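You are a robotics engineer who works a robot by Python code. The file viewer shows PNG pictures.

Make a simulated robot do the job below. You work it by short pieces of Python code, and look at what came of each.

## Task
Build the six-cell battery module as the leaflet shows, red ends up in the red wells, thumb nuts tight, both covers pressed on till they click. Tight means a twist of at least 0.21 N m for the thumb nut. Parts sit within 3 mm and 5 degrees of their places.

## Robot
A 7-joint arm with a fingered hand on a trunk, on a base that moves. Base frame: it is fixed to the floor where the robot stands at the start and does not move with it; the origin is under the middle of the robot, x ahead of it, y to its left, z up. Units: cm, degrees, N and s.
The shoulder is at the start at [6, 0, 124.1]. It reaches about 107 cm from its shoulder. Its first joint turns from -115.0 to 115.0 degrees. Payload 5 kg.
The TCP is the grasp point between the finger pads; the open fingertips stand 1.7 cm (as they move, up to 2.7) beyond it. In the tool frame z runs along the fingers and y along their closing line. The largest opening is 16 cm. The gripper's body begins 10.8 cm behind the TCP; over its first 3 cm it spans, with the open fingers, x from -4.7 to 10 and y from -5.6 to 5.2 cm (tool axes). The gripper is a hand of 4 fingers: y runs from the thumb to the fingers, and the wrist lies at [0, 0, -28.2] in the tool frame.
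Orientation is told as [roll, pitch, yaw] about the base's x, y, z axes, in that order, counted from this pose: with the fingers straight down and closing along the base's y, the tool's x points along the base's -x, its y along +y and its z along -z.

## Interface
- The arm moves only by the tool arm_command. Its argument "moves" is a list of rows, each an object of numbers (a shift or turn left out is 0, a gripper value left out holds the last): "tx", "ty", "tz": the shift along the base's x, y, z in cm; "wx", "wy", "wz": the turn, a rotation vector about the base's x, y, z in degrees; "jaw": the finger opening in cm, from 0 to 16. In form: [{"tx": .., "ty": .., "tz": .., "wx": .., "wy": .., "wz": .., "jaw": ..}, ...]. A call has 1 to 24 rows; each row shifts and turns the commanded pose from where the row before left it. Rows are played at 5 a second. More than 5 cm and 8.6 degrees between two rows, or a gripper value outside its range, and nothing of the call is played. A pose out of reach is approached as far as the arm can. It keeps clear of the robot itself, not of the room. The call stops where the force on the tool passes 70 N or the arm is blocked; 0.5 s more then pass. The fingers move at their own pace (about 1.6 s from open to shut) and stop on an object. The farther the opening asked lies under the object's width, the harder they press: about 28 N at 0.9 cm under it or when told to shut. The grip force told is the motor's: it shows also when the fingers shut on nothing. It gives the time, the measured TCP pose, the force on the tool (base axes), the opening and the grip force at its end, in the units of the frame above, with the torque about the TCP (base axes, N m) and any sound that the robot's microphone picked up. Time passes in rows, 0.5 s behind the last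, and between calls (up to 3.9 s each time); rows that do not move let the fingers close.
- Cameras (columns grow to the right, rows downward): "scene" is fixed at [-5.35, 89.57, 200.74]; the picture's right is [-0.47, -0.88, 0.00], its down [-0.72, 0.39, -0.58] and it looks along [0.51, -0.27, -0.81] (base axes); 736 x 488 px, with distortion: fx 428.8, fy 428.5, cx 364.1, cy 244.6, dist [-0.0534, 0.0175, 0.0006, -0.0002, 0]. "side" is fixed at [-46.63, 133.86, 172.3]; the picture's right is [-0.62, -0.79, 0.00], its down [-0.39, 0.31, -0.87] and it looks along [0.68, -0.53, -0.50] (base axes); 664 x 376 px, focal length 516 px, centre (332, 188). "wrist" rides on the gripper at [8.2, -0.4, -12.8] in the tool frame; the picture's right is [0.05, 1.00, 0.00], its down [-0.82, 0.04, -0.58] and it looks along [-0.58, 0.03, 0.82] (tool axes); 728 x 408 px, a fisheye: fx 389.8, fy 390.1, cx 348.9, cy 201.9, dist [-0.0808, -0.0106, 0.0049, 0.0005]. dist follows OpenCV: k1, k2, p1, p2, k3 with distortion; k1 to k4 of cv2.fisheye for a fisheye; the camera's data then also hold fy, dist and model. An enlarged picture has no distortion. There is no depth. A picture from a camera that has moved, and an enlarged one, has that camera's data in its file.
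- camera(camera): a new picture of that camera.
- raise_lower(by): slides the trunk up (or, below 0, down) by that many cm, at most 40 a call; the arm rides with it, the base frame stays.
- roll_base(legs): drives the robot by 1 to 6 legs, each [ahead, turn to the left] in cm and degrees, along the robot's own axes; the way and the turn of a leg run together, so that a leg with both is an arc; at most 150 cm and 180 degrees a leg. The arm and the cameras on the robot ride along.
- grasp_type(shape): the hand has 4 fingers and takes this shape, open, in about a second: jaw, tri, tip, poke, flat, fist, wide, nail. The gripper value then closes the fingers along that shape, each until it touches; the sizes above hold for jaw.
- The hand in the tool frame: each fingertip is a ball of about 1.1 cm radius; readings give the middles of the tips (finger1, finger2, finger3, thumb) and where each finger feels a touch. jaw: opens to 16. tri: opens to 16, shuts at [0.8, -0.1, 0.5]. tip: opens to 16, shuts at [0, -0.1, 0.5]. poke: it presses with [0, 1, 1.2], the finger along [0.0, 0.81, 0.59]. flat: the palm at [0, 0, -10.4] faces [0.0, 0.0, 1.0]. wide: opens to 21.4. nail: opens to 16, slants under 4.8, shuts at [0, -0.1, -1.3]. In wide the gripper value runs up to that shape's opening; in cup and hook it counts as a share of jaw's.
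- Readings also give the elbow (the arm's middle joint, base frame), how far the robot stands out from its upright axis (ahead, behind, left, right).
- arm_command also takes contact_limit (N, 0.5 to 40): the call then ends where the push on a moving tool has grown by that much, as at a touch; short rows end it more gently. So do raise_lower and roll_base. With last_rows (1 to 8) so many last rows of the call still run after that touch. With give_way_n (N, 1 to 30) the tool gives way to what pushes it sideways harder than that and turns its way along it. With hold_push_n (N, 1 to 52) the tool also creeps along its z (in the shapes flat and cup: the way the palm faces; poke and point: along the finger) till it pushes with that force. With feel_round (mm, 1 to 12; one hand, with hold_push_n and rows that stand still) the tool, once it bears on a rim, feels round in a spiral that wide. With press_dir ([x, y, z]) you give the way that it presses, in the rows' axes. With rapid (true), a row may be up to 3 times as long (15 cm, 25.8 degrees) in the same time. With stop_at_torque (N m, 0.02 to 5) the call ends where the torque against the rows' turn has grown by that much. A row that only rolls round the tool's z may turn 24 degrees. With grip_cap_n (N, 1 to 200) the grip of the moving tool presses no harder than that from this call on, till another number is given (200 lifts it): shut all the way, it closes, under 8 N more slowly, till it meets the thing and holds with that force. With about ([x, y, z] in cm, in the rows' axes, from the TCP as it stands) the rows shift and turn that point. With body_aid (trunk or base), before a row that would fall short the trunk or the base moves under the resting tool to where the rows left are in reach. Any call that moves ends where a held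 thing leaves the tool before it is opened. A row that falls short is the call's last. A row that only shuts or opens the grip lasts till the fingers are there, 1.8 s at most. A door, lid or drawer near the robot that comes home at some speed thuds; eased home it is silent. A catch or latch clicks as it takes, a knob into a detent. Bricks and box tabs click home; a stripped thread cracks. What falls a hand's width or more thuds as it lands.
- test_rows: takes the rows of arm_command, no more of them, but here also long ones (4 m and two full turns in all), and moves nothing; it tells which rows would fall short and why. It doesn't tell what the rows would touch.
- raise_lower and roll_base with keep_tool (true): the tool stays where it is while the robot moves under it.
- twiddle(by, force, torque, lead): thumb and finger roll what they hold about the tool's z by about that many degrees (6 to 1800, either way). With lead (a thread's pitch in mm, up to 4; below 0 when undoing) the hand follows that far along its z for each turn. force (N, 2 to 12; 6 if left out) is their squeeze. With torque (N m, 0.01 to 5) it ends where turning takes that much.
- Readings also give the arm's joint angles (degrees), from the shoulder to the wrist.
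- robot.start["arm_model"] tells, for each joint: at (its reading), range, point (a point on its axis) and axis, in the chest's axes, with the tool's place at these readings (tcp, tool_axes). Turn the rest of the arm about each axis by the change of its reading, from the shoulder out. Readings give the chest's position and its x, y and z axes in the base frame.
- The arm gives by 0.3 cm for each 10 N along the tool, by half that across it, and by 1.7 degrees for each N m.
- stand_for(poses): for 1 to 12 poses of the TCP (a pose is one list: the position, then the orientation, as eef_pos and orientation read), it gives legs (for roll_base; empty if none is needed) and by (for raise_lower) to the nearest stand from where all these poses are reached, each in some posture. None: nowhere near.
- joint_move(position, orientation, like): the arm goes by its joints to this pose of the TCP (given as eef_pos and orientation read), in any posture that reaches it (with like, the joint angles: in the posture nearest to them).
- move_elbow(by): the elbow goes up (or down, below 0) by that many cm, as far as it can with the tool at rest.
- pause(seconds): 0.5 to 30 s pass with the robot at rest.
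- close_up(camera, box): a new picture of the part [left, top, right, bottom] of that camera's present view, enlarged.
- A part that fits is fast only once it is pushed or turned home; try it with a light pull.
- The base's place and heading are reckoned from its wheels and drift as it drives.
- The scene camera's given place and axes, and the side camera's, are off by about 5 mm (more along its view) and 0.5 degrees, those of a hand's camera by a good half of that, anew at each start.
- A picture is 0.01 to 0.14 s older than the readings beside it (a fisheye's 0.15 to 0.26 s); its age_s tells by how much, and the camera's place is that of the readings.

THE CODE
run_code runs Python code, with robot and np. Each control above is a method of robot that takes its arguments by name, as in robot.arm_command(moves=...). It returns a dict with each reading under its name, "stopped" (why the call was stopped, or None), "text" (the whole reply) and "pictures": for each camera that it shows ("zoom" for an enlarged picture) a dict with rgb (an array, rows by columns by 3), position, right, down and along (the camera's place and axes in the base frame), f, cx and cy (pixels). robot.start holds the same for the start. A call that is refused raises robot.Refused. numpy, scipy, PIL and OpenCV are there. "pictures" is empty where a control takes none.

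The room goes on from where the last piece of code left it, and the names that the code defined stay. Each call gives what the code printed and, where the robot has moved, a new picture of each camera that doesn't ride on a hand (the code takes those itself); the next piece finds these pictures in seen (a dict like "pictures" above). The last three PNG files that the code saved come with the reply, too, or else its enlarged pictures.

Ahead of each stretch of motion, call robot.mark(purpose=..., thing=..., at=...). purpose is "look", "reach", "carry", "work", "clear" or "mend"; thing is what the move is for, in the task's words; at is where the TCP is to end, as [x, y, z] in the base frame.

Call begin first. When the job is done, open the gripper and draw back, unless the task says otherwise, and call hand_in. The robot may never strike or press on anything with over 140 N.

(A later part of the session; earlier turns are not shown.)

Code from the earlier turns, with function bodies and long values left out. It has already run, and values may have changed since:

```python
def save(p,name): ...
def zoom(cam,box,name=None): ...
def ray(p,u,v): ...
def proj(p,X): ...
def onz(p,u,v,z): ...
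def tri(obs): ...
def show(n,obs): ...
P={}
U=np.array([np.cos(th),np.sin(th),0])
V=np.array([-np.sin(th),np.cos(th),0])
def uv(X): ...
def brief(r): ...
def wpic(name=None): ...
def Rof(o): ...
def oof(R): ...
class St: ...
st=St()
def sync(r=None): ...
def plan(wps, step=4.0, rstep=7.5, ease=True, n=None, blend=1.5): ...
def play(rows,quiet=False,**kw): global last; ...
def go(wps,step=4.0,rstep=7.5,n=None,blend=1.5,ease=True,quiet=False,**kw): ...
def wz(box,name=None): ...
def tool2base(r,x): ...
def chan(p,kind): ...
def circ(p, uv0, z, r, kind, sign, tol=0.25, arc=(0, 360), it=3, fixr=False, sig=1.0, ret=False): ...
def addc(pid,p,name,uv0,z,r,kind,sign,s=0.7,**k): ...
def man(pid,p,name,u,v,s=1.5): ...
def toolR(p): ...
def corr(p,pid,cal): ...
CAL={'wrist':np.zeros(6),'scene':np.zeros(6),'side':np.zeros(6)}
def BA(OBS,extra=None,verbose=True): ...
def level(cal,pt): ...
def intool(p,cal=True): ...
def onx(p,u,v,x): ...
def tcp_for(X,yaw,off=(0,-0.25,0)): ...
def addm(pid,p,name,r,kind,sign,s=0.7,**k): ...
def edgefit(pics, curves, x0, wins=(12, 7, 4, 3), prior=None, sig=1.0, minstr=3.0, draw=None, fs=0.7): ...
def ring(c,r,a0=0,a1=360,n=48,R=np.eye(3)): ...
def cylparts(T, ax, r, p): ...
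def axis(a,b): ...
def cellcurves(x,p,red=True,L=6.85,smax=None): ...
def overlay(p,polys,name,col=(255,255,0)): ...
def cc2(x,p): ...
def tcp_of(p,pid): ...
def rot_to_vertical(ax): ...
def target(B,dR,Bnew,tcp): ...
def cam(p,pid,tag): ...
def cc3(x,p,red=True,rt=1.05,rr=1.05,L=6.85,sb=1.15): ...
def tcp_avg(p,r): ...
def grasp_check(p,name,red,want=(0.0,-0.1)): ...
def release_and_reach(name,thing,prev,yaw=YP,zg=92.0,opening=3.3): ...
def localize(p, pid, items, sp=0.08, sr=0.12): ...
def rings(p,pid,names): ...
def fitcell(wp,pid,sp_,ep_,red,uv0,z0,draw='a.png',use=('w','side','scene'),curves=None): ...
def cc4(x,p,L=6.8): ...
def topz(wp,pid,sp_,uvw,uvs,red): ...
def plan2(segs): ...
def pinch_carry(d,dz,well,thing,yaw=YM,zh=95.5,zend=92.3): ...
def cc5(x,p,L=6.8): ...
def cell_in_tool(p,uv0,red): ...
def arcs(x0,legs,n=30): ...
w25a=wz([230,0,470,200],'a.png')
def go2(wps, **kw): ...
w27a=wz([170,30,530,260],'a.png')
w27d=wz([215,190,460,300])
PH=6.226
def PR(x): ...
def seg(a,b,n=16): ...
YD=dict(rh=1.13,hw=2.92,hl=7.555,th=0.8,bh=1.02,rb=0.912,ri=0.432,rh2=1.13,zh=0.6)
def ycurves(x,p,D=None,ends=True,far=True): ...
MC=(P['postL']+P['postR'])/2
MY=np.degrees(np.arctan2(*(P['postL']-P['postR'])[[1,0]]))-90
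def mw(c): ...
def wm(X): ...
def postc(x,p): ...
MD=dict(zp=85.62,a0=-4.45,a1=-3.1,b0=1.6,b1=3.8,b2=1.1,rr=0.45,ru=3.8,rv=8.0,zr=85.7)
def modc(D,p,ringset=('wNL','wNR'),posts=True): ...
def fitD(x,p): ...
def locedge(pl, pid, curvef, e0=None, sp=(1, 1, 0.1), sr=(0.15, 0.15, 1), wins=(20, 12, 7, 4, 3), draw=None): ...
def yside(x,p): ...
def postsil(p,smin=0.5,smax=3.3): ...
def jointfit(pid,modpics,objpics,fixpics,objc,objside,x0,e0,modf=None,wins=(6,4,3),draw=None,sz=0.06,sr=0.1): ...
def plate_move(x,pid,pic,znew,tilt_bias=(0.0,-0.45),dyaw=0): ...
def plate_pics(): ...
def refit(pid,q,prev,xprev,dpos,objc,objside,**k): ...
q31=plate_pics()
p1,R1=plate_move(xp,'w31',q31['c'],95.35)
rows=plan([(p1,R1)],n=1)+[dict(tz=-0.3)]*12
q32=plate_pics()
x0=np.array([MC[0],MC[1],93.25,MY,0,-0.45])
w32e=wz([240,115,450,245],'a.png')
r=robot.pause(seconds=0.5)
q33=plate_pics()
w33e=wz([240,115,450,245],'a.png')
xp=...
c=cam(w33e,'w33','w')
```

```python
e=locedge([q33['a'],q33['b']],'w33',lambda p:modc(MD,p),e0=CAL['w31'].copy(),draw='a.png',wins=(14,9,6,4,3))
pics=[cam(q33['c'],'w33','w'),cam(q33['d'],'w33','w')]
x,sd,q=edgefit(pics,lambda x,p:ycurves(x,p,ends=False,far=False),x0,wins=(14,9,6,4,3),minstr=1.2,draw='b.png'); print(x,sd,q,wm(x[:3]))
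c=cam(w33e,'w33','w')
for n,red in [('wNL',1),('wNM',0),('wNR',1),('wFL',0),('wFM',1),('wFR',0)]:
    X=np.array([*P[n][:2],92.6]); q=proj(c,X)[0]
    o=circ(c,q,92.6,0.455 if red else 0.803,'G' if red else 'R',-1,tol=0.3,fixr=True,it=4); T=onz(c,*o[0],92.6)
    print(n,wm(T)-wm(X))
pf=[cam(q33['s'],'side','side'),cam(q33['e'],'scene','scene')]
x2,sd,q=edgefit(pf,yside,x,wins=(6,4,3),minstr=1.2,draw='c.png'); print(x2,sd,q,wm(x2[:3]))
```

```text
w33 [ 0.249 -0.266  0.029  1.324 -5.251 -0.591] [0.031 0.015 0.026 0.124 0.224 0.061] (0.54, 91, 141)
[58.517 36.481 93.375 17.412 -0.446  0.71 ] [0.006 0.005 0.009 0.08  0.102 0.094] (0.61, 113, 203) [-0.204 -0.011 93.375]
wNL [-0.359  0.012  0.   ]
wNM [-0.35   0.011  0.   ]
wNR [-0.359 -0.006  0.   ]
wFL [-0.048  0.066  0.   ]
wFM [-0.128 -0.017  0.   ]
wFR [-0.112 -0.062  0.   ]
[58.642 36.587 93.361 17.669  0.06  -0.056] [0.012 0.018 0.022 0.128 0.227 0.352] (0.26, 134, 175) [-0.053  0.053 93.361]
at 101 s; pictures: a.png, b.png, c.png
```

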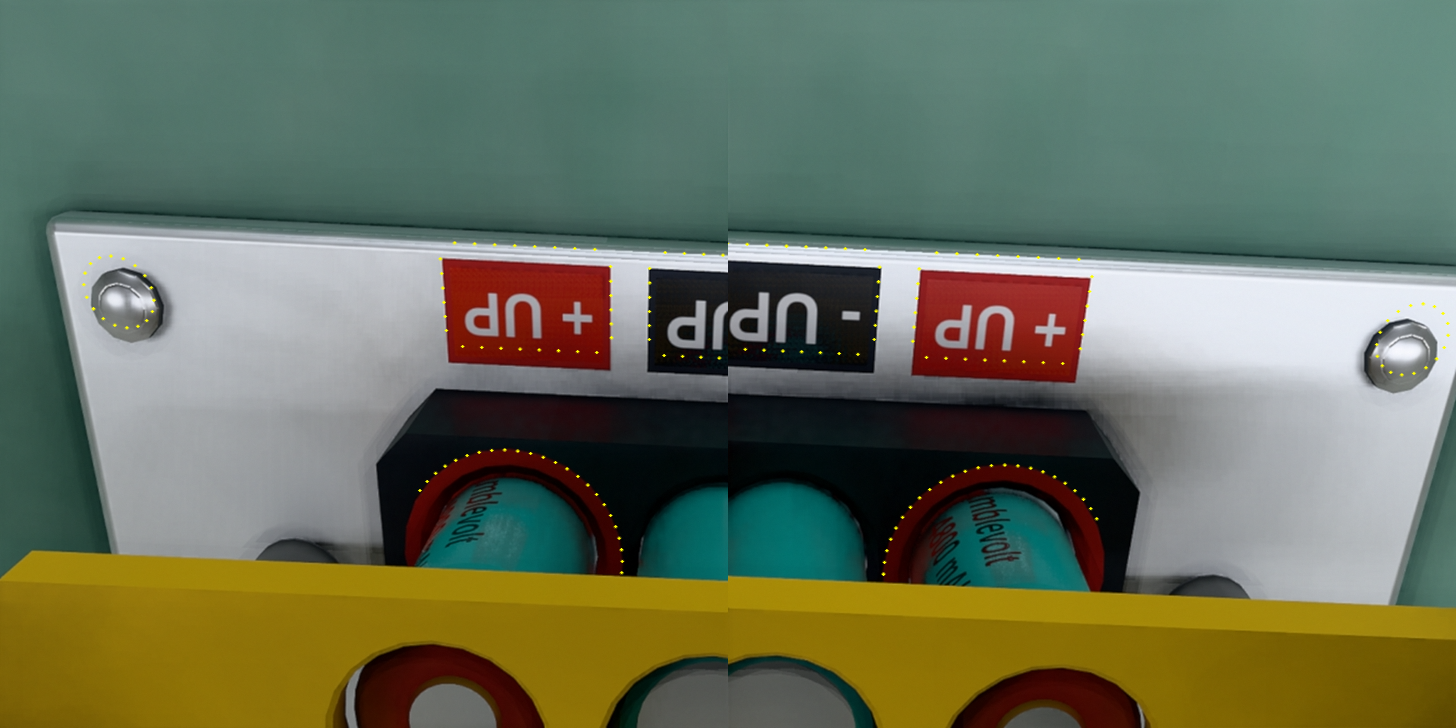

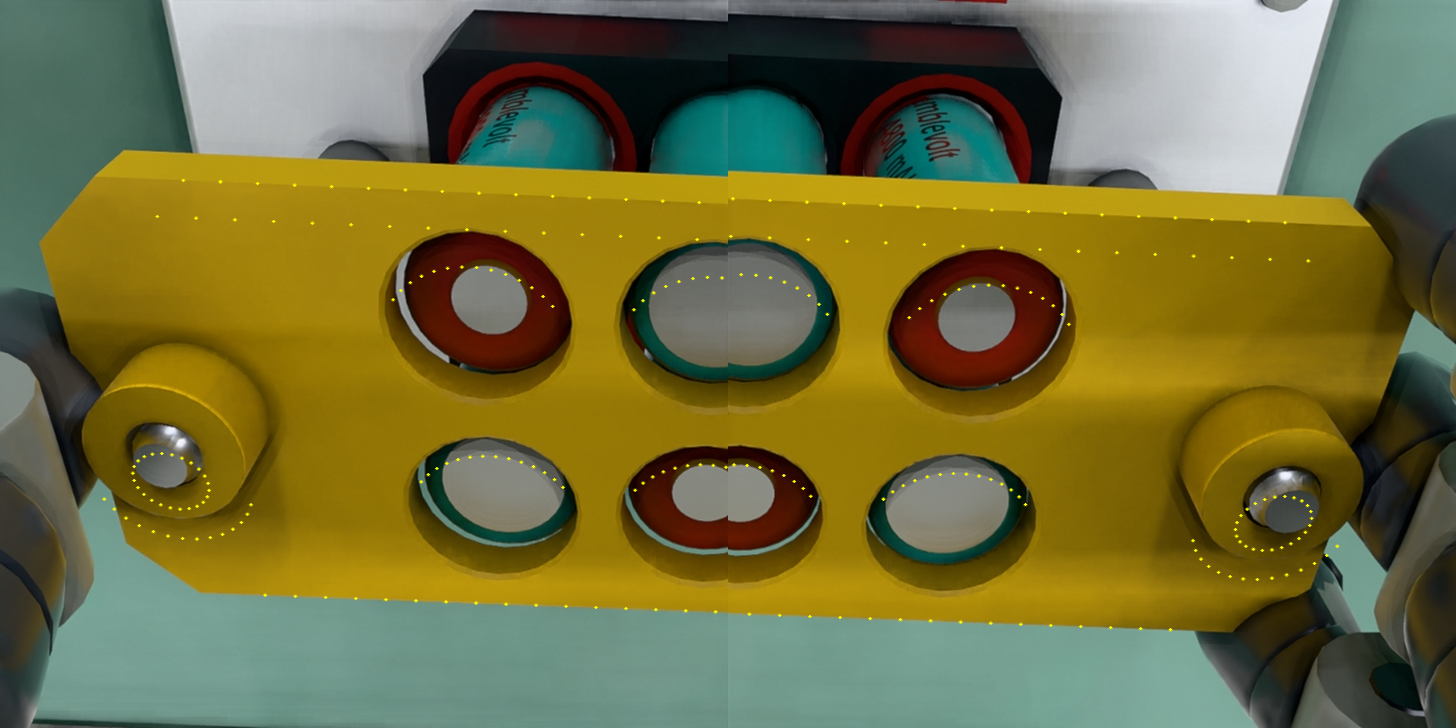

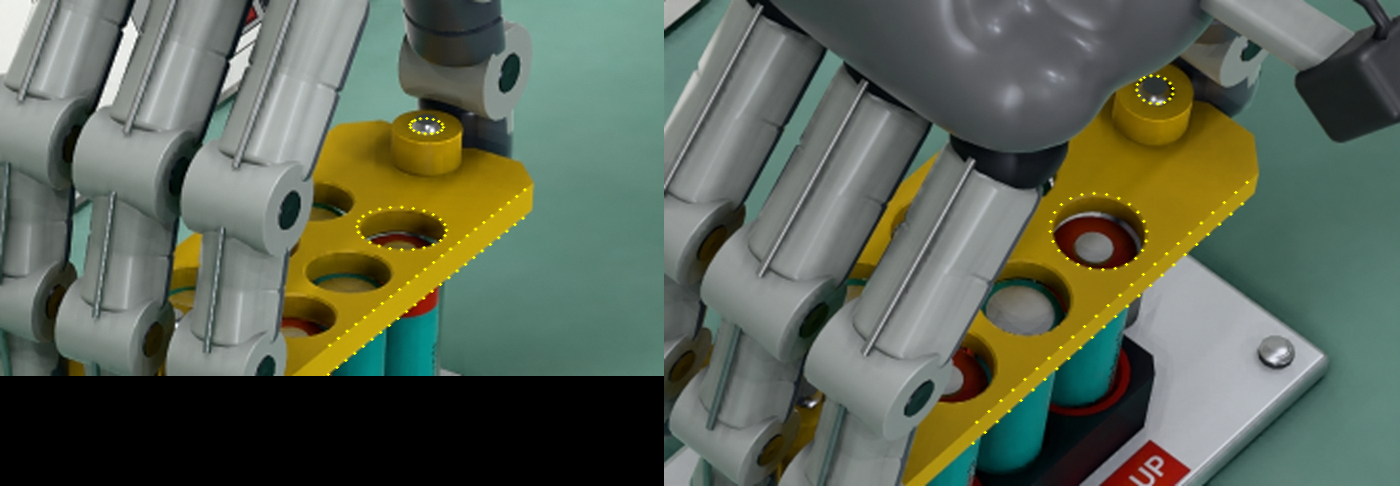

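```python
robot.mark(purpose='work',thing='yellow plate',at=[st.p[0],st.p[1],91.9])
rows=[dict(tx=0.08,ty=0.16,tz=0.0)]+[dict(tz=-0.15)]*4+[dict(tz=-0.25)]*5
r=play(rows,contact_limit=10)
q34=plate_pics(); save(q34['s'],'a.png'); w34e=wz([240,115,450,245],'b.png')
pf=[cam(q34['s'],'side','side'),cam(q34['e'],'scene','scene')]
x0=x2.copy(); x0[2]+=r['eef_pos'][2]-93.24
x3,sd,q=edgefit(pf,yside,x0,wins=(8,6,4,3),minstr=1.2,draw='c.png'); print(x3,sd,q,wm(x3[:3]))
```

```text
{'stopped': None, 'time_s': 103.5, 'eef_pos': [58.05, 36.91, 91.85], 'orientation': [-0.5, 0.5, 17.7], 'contact_force': [-0.6, -1.1, 4.2], 'moment': [0.04, 0.01, -0.03], 'finger_gap': 13.92, 'grip_force': 13.7, 'fingertips': [[2.94, 7.87, 0.66], [-0.01, 8.14, 0.57], [-3.01, 7.39, 0.72], [-0.01, -8.68, 0.44]], 'joint angles': [-54.3, 59.0, 29.1, 76.3, -48.0, 62.4, -32.7]}
  > touch: [[2.39, 7.22, 0.66], [-0.04, 7.27, 0.53], [-2.41, 6.82, 0.63], [-0.05, -7.73, 0.03]]
  > joints allow a turn about the tool's z of: [260.0, -140.0]
  meas-cmd [-0.06 -0.14  0.46] [ 0.126 -0.065 -0.001]
[58.693 36.645 91.771 17.222 -0.547 -0.996] [0.017 0.019 0.035 0.174 0.332 0.456] (0.36, 117, 155) [ 0.014  0.092 91.771]
at 104 s; pictures: scene, side, a.png, b.png, c.png
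```

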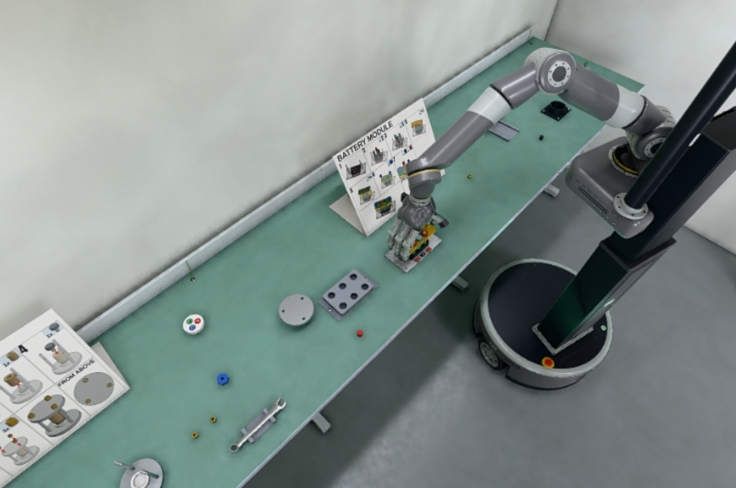

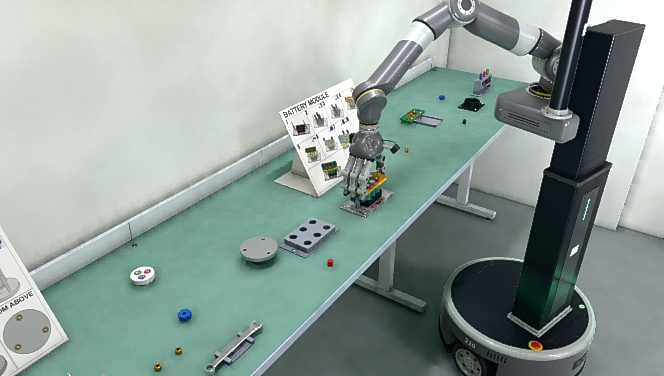

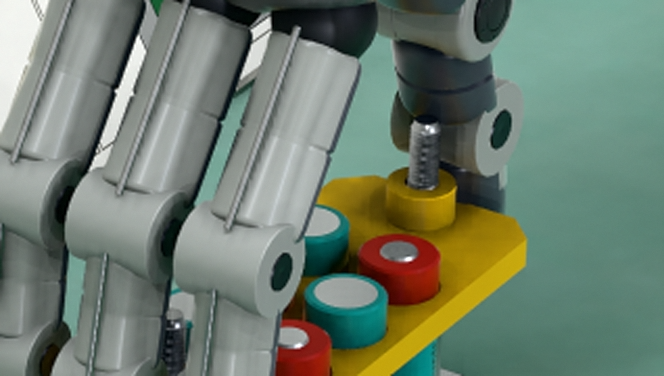

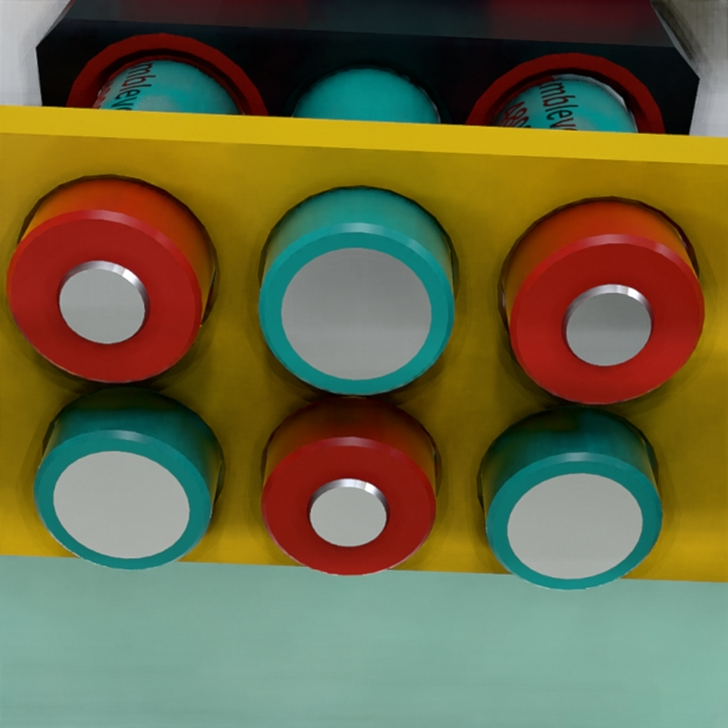

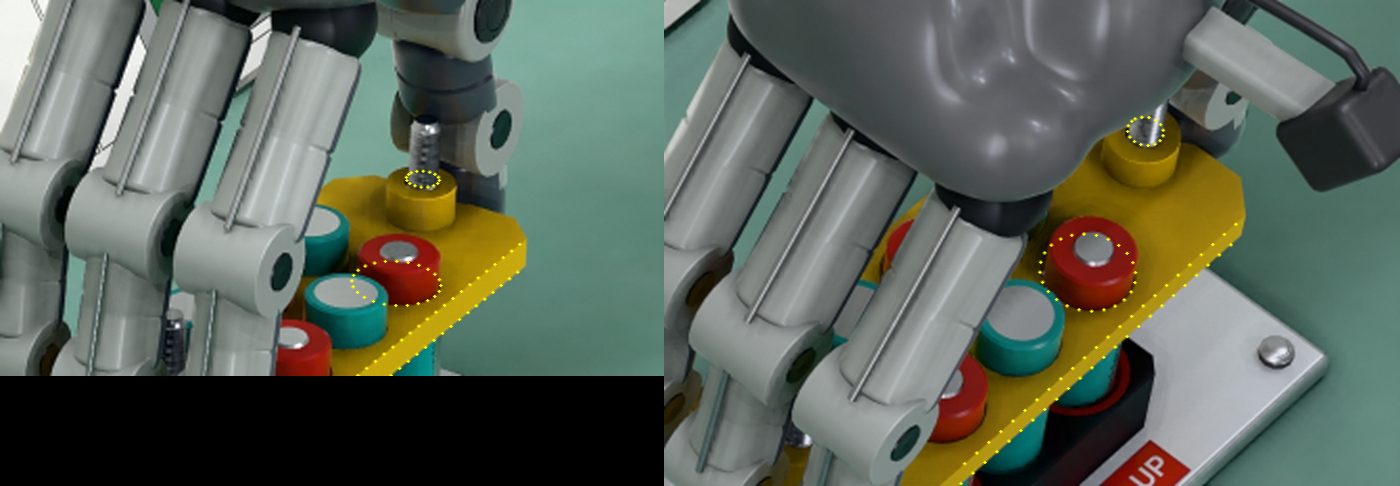

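```python
GD=dict(hw=2.91,hl=7.55,th=0.5,ri=0.43,sv=1.85,rw=1.2,zw=0.1,hs=1.4,rs=0.3)
def gcurves(x,p,D=None,ends=True,holes=True):
    D=dict(GD,**(D or {})); R=PR(x); cs=[]
    cs.append(seg([D['hw'],-6,0],[D['hw'],6,0],30)); cs.append(seg([-D['hw'],-6,-D['th']],[-D['hw'],6,-D['th']],30)); cs.append(seg([-D['hw'],-6,0],[-D['hw'],6,0],30))
    for s in(-1,1):
        if ends: cs.append(seg([-1.8,s*D['hl'],0],[1.8,s*D['hl'],0],10))
        if holes: cs.append(ring([0,s*PH,0],D['ri'],0,345,24))
        cs.append(ring([0,s*D['sv'],D['zw']],D['rw'],30,100,12)); cs.append(ring([0,s*D['sv'],D['zw']],D['rw'],-100,-30,12))
    return [c@R.T+x[:3] for c in cs]
c=cam(w27a,'w27','w'); a=onz(c,172,573,86.48); b=onz(c,493,590,86.48); print(a,b,np.linalg.norm(a-b))
for q in [(283,582),(382,587),(254,582),(313,582)]: print(onz(c,*q,86.55))
yaw0=np.degrees(np.arctan2(*(b-a)[[1,0]]))-90; x0=[*((a+b)/2)[:2],86.48,yaw0,0,0]; print(x0)
kg=['hw','hl','th','ri','sv','rw']
pics=[cam(w27d,'w27','w'),c]
x,sd,q=edgefit(pics,lambda x,p:gcurves([*x[:4],0,0],p,dict(zip(kg,x[4:]))),[*x0[:4],*[GD[k] for k in kg]],wins=(6,4,3),minstr=1.2,draw='a.png'); print(x,sd,q)
xg=x
```

```text
[101.503 -30.847  86.48 ] [ 97.287 -19.045  86.48 ] 12.532901560328368
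[100.159 -26.789  86.55 ]
[ 98.848 -23.155  86.55 ]
[100.614 -27.819  86.55 ]
[ 99.688 -25.723  86.55 ]
[np.float64(99.39546943106215), np.float64(-24.946254614126495), 86.48, np.float64(19.657654191365765), 0, 0]
[ 99.372 -25.012  86.556  19.854   2.93    7.555   0.597   0.438   1.926   1.196] [0.025 0.01  0.027 0.045 0.006 0.012 0.009 0.009 0.008 0.008] (0.23, 339, 412)
at 104 s; pictures: a.png
```

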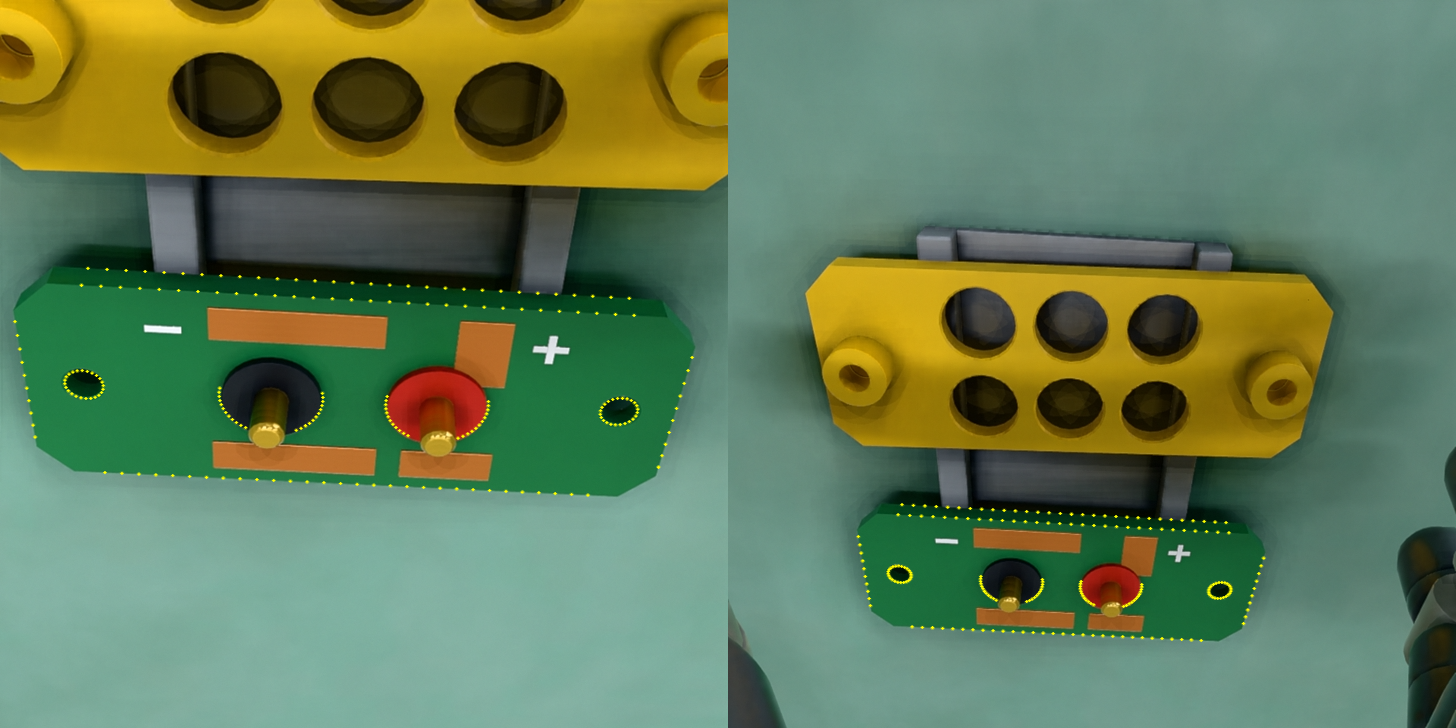

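```python
GD.update(dict(zip(kg,xg[4:])))
robot.mark(purpose='clear',thing='yellow plate',at=[st.p[0],st.p[1],98])
r=play([dict(jaw=16.6)],quiet=True)
g=tcp_for([xg[0],xg[1],86.9],xg[3],(0.03,-0.3,0))
robot.mark(purpose='reach',thing='green board',at=list(g))
p0=st.p.copy(); mid=70*U-22*V
wps=[([p0[0],p0[1],95],None),([p0[0],p0[1],99],[0,0,17.7]),([mid[0],mid[1],98.5],[0,0,18.5],17.3),([g[0]-1,g[1]+1,94],[0,0,xg[3]]),([g[0],g[1],91],None),([g[0],g[1],89.3],None)]
r=go2(wps,step=4.3,blend=2.0)
w35c=wz([155,75,350,235]); w35d=wz([340,75,535,235])
pics=[cam(w35c,'x','w'),cam(w35d,'x','w')]
x,sd,q=edgefit(pics,gcurves,[*xg[:4],0,0],wins=(20,14,8,5,4,3),minstr=1.2,draw='a.png'); print(x,sd,q); x35=x
print(toolR(w35c).T@(x[:3]-tcp_of(w35c,'x')),oof(toolR(w35c)))
s35=zoom('side',[345,160,390,205],'b.png'); e35=zoom('scene',[392,220,437,268],'c.png')
```

```text
{'stopped': None, 'time_s': 110.6, 'eef_pos': [99.28, -24.94, 89.3], 'orientation': [-0.1, 0.3, 20.2], 'contact_force': [0.1, 0.2, -0.1], 'moment': [0.01, 0.01, 0.02], 'finger_gap': 17.47, 'grip_force': 0.1, 'fingertips': [[3.04, 9.7, 0.19], [0.0, 9.69, 0.3], [-3.01, 9.68, 0.18], [-0.02, -9.9, 0.03]], 'joint angles': [18.4, 53.8, 25.6, 90.8, -44.3, 50.0, -100.7]}
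  > joints allow a turn about the tool's z of: [360.0, -80.0]
  meas-cmd [-0.019 -0.221  0.   ] [-0.197  0.248  0.347]
[ 99.091 -25.022  86.403  20.047  -0.044  -9.726] [0.006 0.006 0.013 0.049 0.141 0.212] (0.77, 111, 204)
[ 0.055 -0.033  2.858] [-0.075  0.412 20.459]
at 111 s; pictures: scene, side, a.png, b.png, c.png
```

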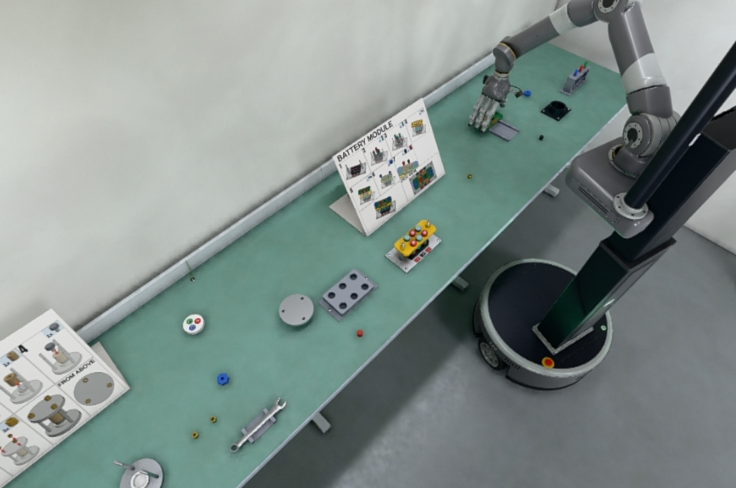

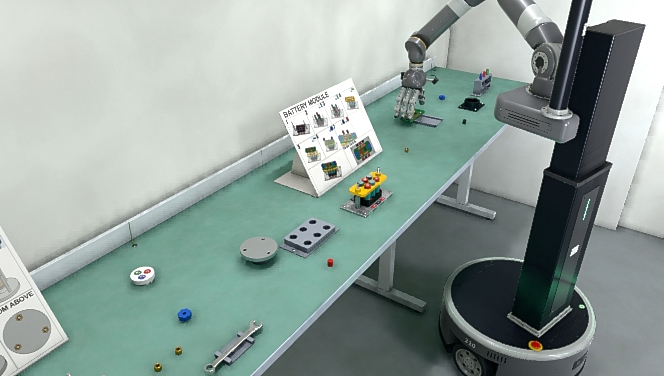

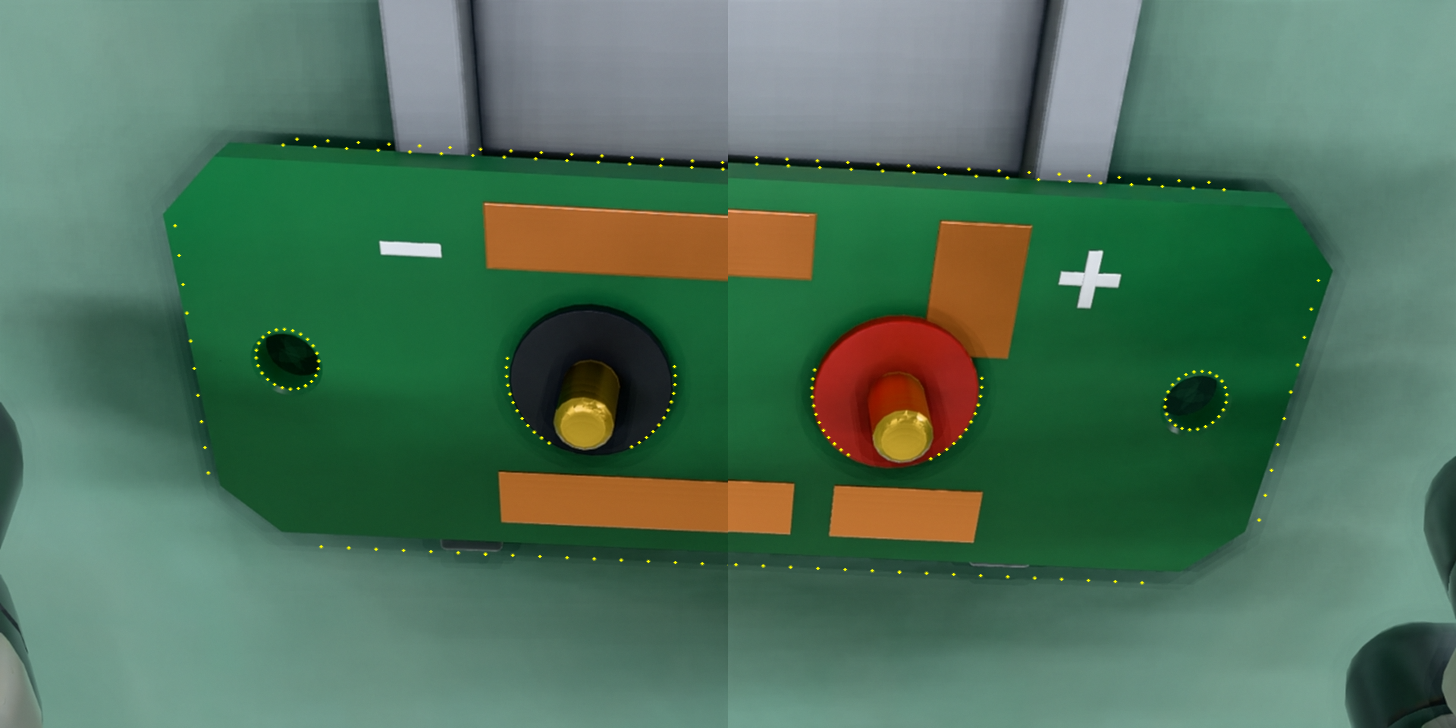

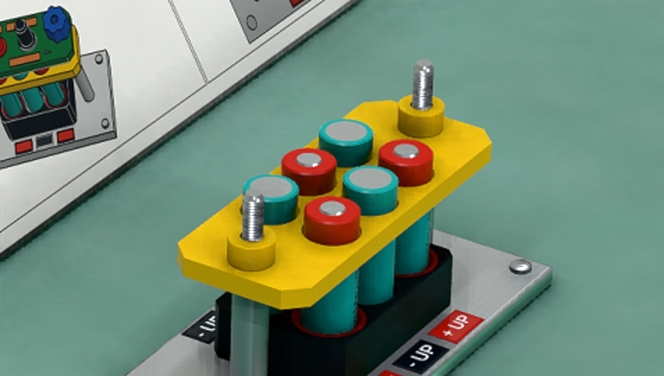

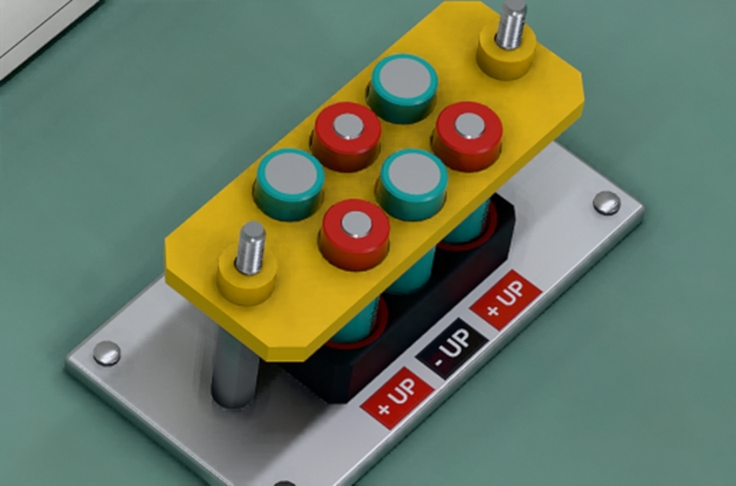

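```python
c1,c2=pics
a=onz(c1,288,359,86.56); b=onz(c2,1195-728,402,86.56); print(a,b,np.linalg.norm(a-b))
yaw0=np.degrees(np.arctan2(*(b-a)[[1,0]]))-90; x0=[*((a+b)/2)[:2],86.56,yaw0]
x,sd,q=edgefit(pics,lambda x,p:gcurves([*x,0,0],p),x0,wins=(6,4,3),minstr=1.2); print(x,sd,q)
xg2=np.array([*x,0,0]); Rg=PR(xg2)
def ing(c,u,v): return (onz(c,u,v,x[2]+0.01)-x[:3])@Rg
for c,q in [(c1,(485,204)),(c1,(487,268)),(c2,(87,214)),(c2,(84,279)),(c2,(213,222)),(c2,(304,226)),(c2,(280,358)),(c1,(499,472)),(c1,(502,522)),(c2,(65,484)),(c2,(62,534)),(c2,(106,486)),(c2,(254,492)),(c2,(245,542)),(c2,(102,536))]: print(q,ing(c,*q))
pf=[cam(s35,'side','side'),cam(e35,'scene','scene')]
def yfull(x,p):
    R=PR(x); D=YD; cs=[seg([-D['hw'],-6.3,0],[-D['hw'],6.3,0],24),seg([-D['hw'],-6.3,-D['th']],[-D['hw'],6.3,-D['th']],24),seg([-1.9,D['hl'],0],[1.9,D['hl'],0],12),seg([-1.9,D['hl'],-D['th']],[1.9,D['hl'],-D['th']],12),seg([-1.9,-D['hl'],0],[-1.0,-D['hl'],0],6),seg([D['hw'],4.5,0],[D['hw'],6.3,0],6),seg([D['hw'],-4.5,0],[D['hw'],-6.3,0],6)]
    return [c@R.T+x[:3] for c in cs]
x,sd,q=edgefit(pf,yfull,[MC[0],MC[1],91.85,MY,0,0],wins=(7,5,4,3),minstr=1.2,draw='a.png'); print(x,sd,q,wm(x[:3]))
```

```text
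[101.127 -30.834  86.56 ] [ 96.928 -19.256  86.56 ] 12.315477330332364
[ 99.165 -24.998  86.395  20.056] [0.003 0.003 0.006 0.027] (0.26, 155, 209)
(485, 204) [-2.489 -3.297  0.01 ]
(487, 268) [-1.6  -3.32  0.01]
(87, 214) [-2.511  0.584  0.01 ]
(84, 279) [-1.612  0.617  0.01 ]
(213, 222) [-2.494  2.236  0.01 ]
(304, 226) [-2.506  3.432  0.01 ]
(280, 358) [-0.594  3.443  0.01 ]
(499, 472) [ 1.644 -3.32   0.01 ]
(502, 522) [ 2.553 -3.319  0.01 ]
(65, 484) [1.645 0.593 0.01 ]
(62, 534) [2.551 0.612 0.01 ]
(106, 486) [1.647 1.207 0.01 ]
(254, 492) [1.63  3.431 0.01 ]
(245, 542) [2.545 3.437 0.01 ]
(102, 536) [2.555 1.228 0.01 ]
[58.708 36.576 91.71  17.612  0.262  0.427] [0.012 0.014 0.015 0.085 0.095 0.188] (0.24, 171, 180) [ 0.007  0.022 91.71 ]
at 111 s; pictures: a.png
```

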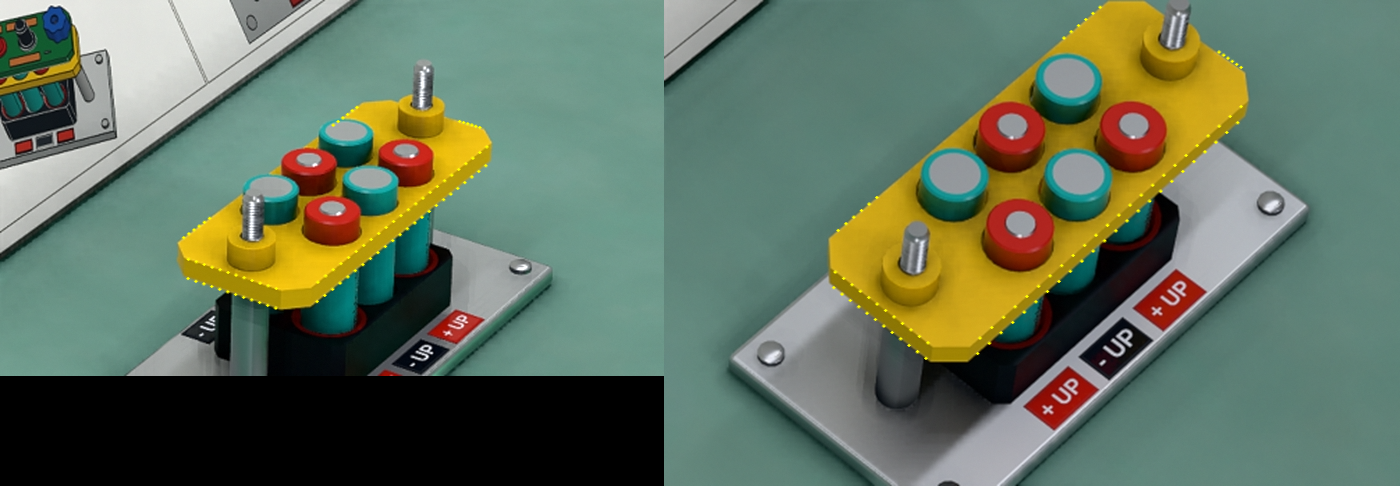

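```python
def gcurves(x,p,D=None,ends=True,holes=True):
    D=dict(GD,**(D or {})); R=PR(x); cs=[]
    cs.append(seg([D['hw'],-6,0],[D['hw'],6,0],24)); cs.append(seg([-D['hw'],-6,0],[-D['hw'],6,0],24))
    for s in(-1,1):
        if holes: cs.append(ring([0,s*PH,0],D['ri'],0,345,24))
        cs.append(ring([0,s*D['sv'],D['zw']],D['rw'],30,100,12)); cs.append(ring([0,s*D['sv'],D['zw']],D['rw'],-100,-30,12))
    z=0.02
    for a0,a1,b0,b1 in[(-2.5,-1.606,-3.31,0.6),(1.645,2.552,-3.32,0.6),(1.64,2.55,1.217,3.434),(-2.5,-1.4,2.236,3.437)]:
        cs+=[seg([a0,b0+.15,z],[a0,b1-.15,z],10),seg([a0+.15,b0,z],[a1-.15,b0,z],5),seg([a0+.15,b1,z],[a1-.15,b1,z],5)]
        if a1!=-1.4: cs.append(seg([a1,b0+.15,z],[a1,b1-.15,z],10))
    return [c@R.T+x[:3] for c in cs]
t=toolR(w35c).T@(xg2[:3]-tcp_of(w35c,'x')); print(t)
d=toolR(w35c)@np.array([t[0]-0.03,t[1]+0.27,0]); print(d)
p1=st.p+d; p1[2]=86.92
r=go2([(p1,[0.1,-0.25,19.6],16.6)],n=3)
w36c=wz([155,95,350,245]); w36d=wz([340,95,535,245])
pics=[cam(w36c,'x','w'),cam(w36d,'x','w')]
x,sd,q=edgefit(pics,gcurves,xg2,wins=(12,8,5,4,3),minstr=1.2,draw='a.png'); print(x,sd,q); x36=x
print(toolR(w36c).T@(x[:3]-tcp_of(w36c,'x')),oof(toolR(w36c)))
```

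```text
[-0.022 -0.036  2.866]
[-0.033  0.237 -0.001]
{'stopped': None, 'time_s': 111.9, 'eef_pos': [99.31, -24.6, 86.94], 'orientation': [0.1, -0.1, 19.8], 'contact_force': [0.0, -0.2, 0.5], 'moment': [-0.01, 0.0, 0.0], 'finger_gap': 16.59, 'grip_force': 0.1, 'fingertips': [[2.99, 9.49, 0.39], [-0.02, 9.39, 0.46], [-2.95, 9.56, 0.44], [-0.08, -9.39, 0.27]], 'joint angles': [17.8, 56.0, 24.9, 90.3, -44.3, 47.5, -98.8]}
  > joints allow a turn about the tool's z of: [350.0, -80.0]
  meas-cmd [ 0.044 -0.118  0.02 ] [-0.051  0.141  0.2  ]
[ 99.193 -24.945  86.5    20.036   0.09   -0.135] [0.006 0.006 0.01  0.077 0.122 0.107] (0.69, 172, 260)
[ 0.209 -0.453  0.388] [ 0.17   0.002 19.755]
at 112 s; pictures: scene, side, a.png
```

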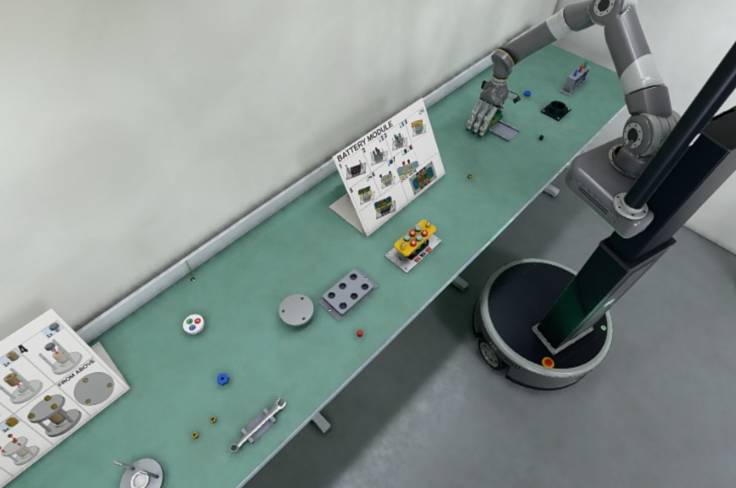

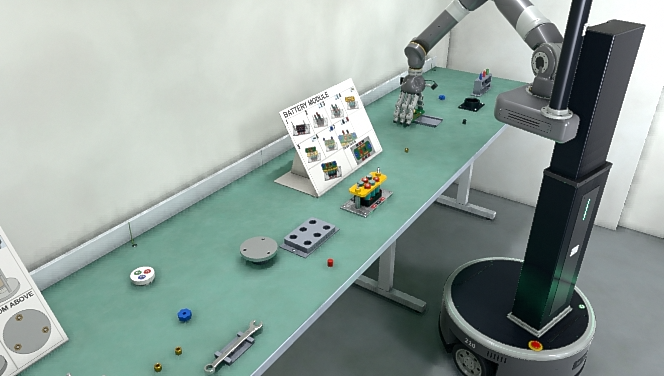

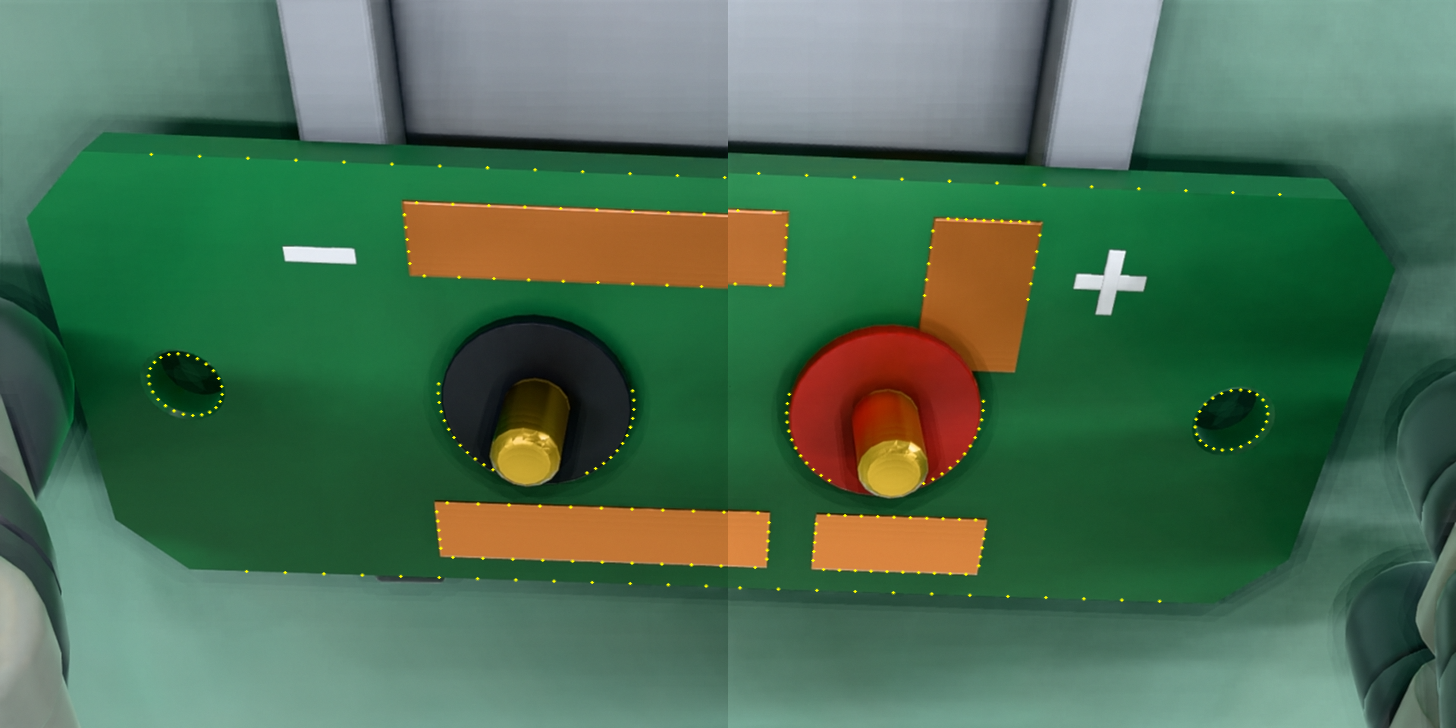

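```python
d=toolR(w36c)@np.array([0.17,-0.12,0.12])
r=play([dict(tx=float(d[0]),ty=float(d[1]),tz=float(d[2])),dict(jaw=12.5)],grip_cap_n=14)
w37c=wz([155,95,350,245]); w37d=wz([340,95,535,245])
pics=[cam(w37c,'x','w'),cam(w37d,'x','w')]
x,sd,q=edgefit(pics,gcurves,x36,wins=(14,8,5,4,3),minstr=1.2,draw='a.png'); print(x,sd,q); x37=x
gt=toolR(w37c).T@(x[:3]-tcp_of(w37c,'x')); print(gt,oof(toolR(w37c)))
```

```text
{'stopped': None, 'time_s': 113.4, 'eef_pos': [99.14, -24.75, 87.06], 'orientation': [0.0, -0.1, 19.8], 'contact_force': [-1.2, 0.0, 0.0], 'moment': [-0.05, -0.02, 0.0], 'finger_gap': 14.55, 'grip_force': 14.2, 'fingertips': [[2.92, 7.99, 0.78], [0.06, 8.47, 0.65], [-3.0, 7.76, 0.8], [0.04, -8.42, 0.56]], 'joint angles': [17.9, 55.9, 24.8, 90.6, -44.4, 47.3, -98.7]}
  > touch: [[2.38, 7.24, 0.61], [-0.04, 7.59, 0.38], [-2.32, 7.18, 0.59], [0.01, -7.46, 0.31]]
  > joints allow a turn about the tool's z of: [350.0, -80.0]
  meas-cmd [-0.006 -0.098  0.26 ] [-0.145  0.108  0.2  ]
[ 99.151 -24.787  86.566  19.581   0.161  -0.153] [0.006 0.006 0.011 0.086 0.133 0.118] (0.75, 171, 259)
[-0.025 -0.002  0.351] [ 0.149 -0.041 19.739]
at 113 s; pictures: scene, side, a.png
```

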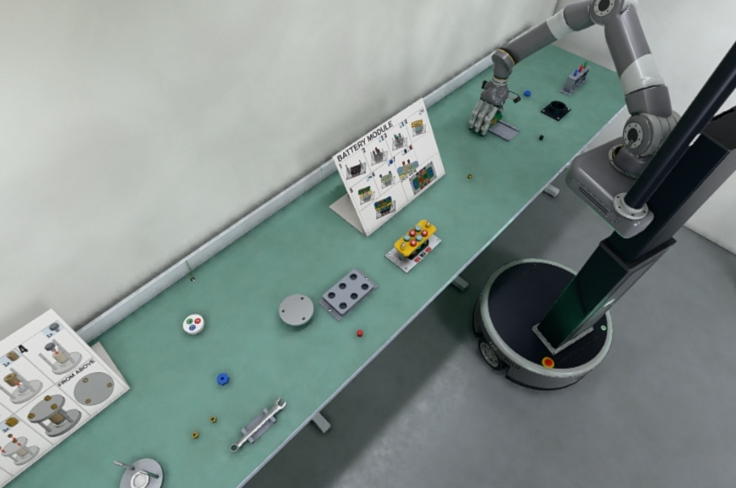

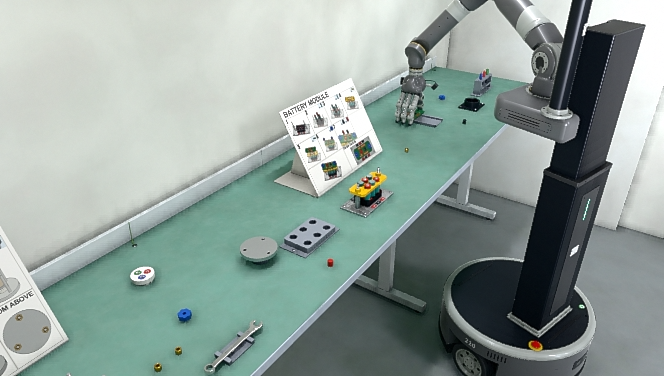

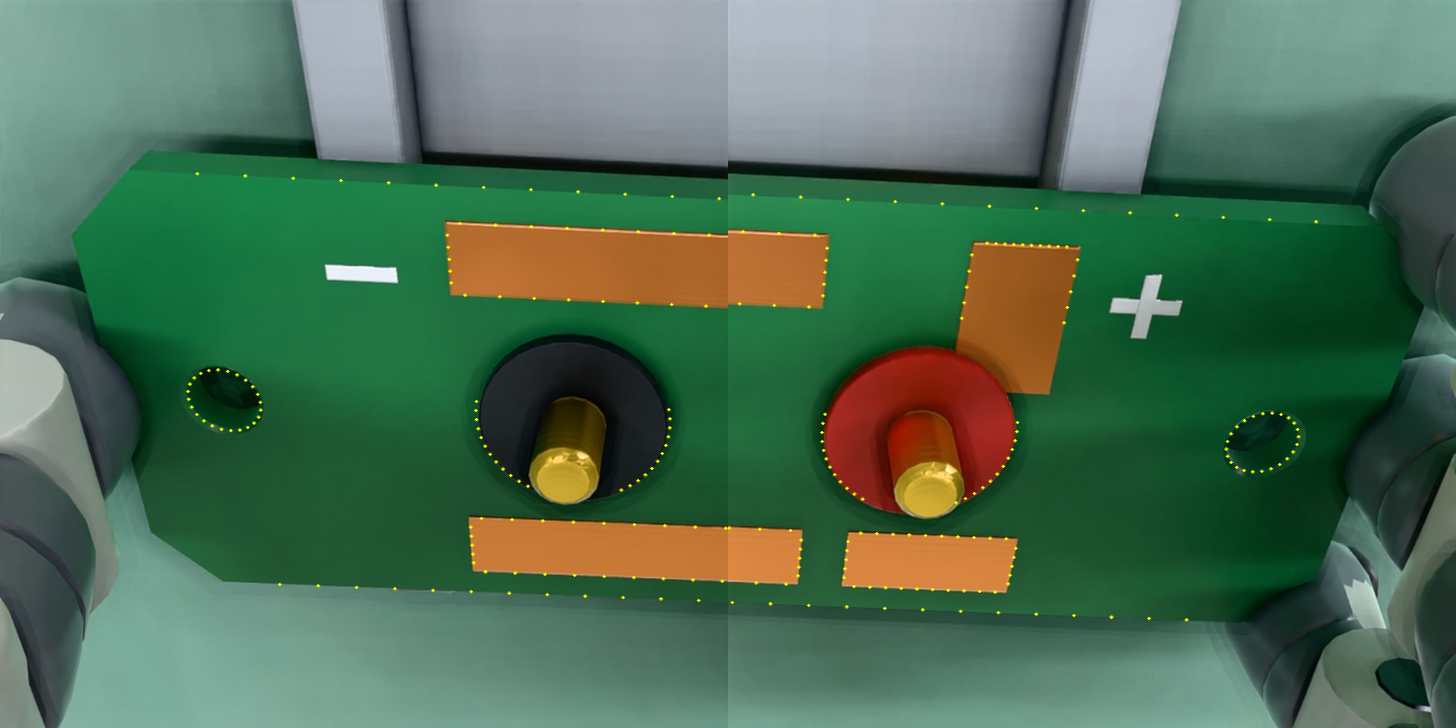

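```python
MCb=MC-np.array([0.77,-0.02,0])
g=tcp_for(MCb,MY+0.5,(gt[0],gt[1],0))-np.array([0.03,0.2,0])
robot.mark(purpose='carry',thing='green board',at=[g[0],g[1],93.7])
p0=st.p.copy(); mid=69*U-24*V
r=go2([([p0[0],p0[1],90],None),([p0[0]-1.5,p0[1]+1,95],None),([mid[0],mid[1],99],[0,0,19]),([g[0],g[1],99],[0,0,MY+0.5]),([g[0],g[1],96.1],None)],step=4.3,blend=2.0)
q38=plate_pics(); save(q38['s'],'a.png'); save(q38['e'],'b.png'); wz([150,0,545,250],'c.png')
```

```text
{'stopped': None, 'time_s': 118.5, 'eef_pos': [57.85, 36.29, 96.21], 'orientation': [-0.3, 0.2, 18.5], 'contact_force': [0.1, 0.9, -1.4], 'moment': [0.0, 0.01, -0.01], 'finger_gap': 14.25, 'grip_force': 14.3, 'fingertips': [[2.92, 7.99, 0.78], [-0.02, 8.26, 0.64], [-3.0, 7.76, 0.8], [-0.02, -8.49, 0.52]], 'joint angles': [-53.3, 53.5, 29.8, 79.4, -46.7, 64.6, -34.7]}
  > touch: [[2.39, 7.3, 0.57], [0.01, 7.55, 0.45], [-2.47, 7.19, 0.62], [0.03, -7.48, 0.19]]
  > joints allow a turn about the tool's z of: [260.0, -140.0]
  meas-cmd [-0.034 -0.078  0.11 ] [-0.348  0.095  0.333]
at 118 s; pictures: scene, side, a.png, b.png, c.png
```

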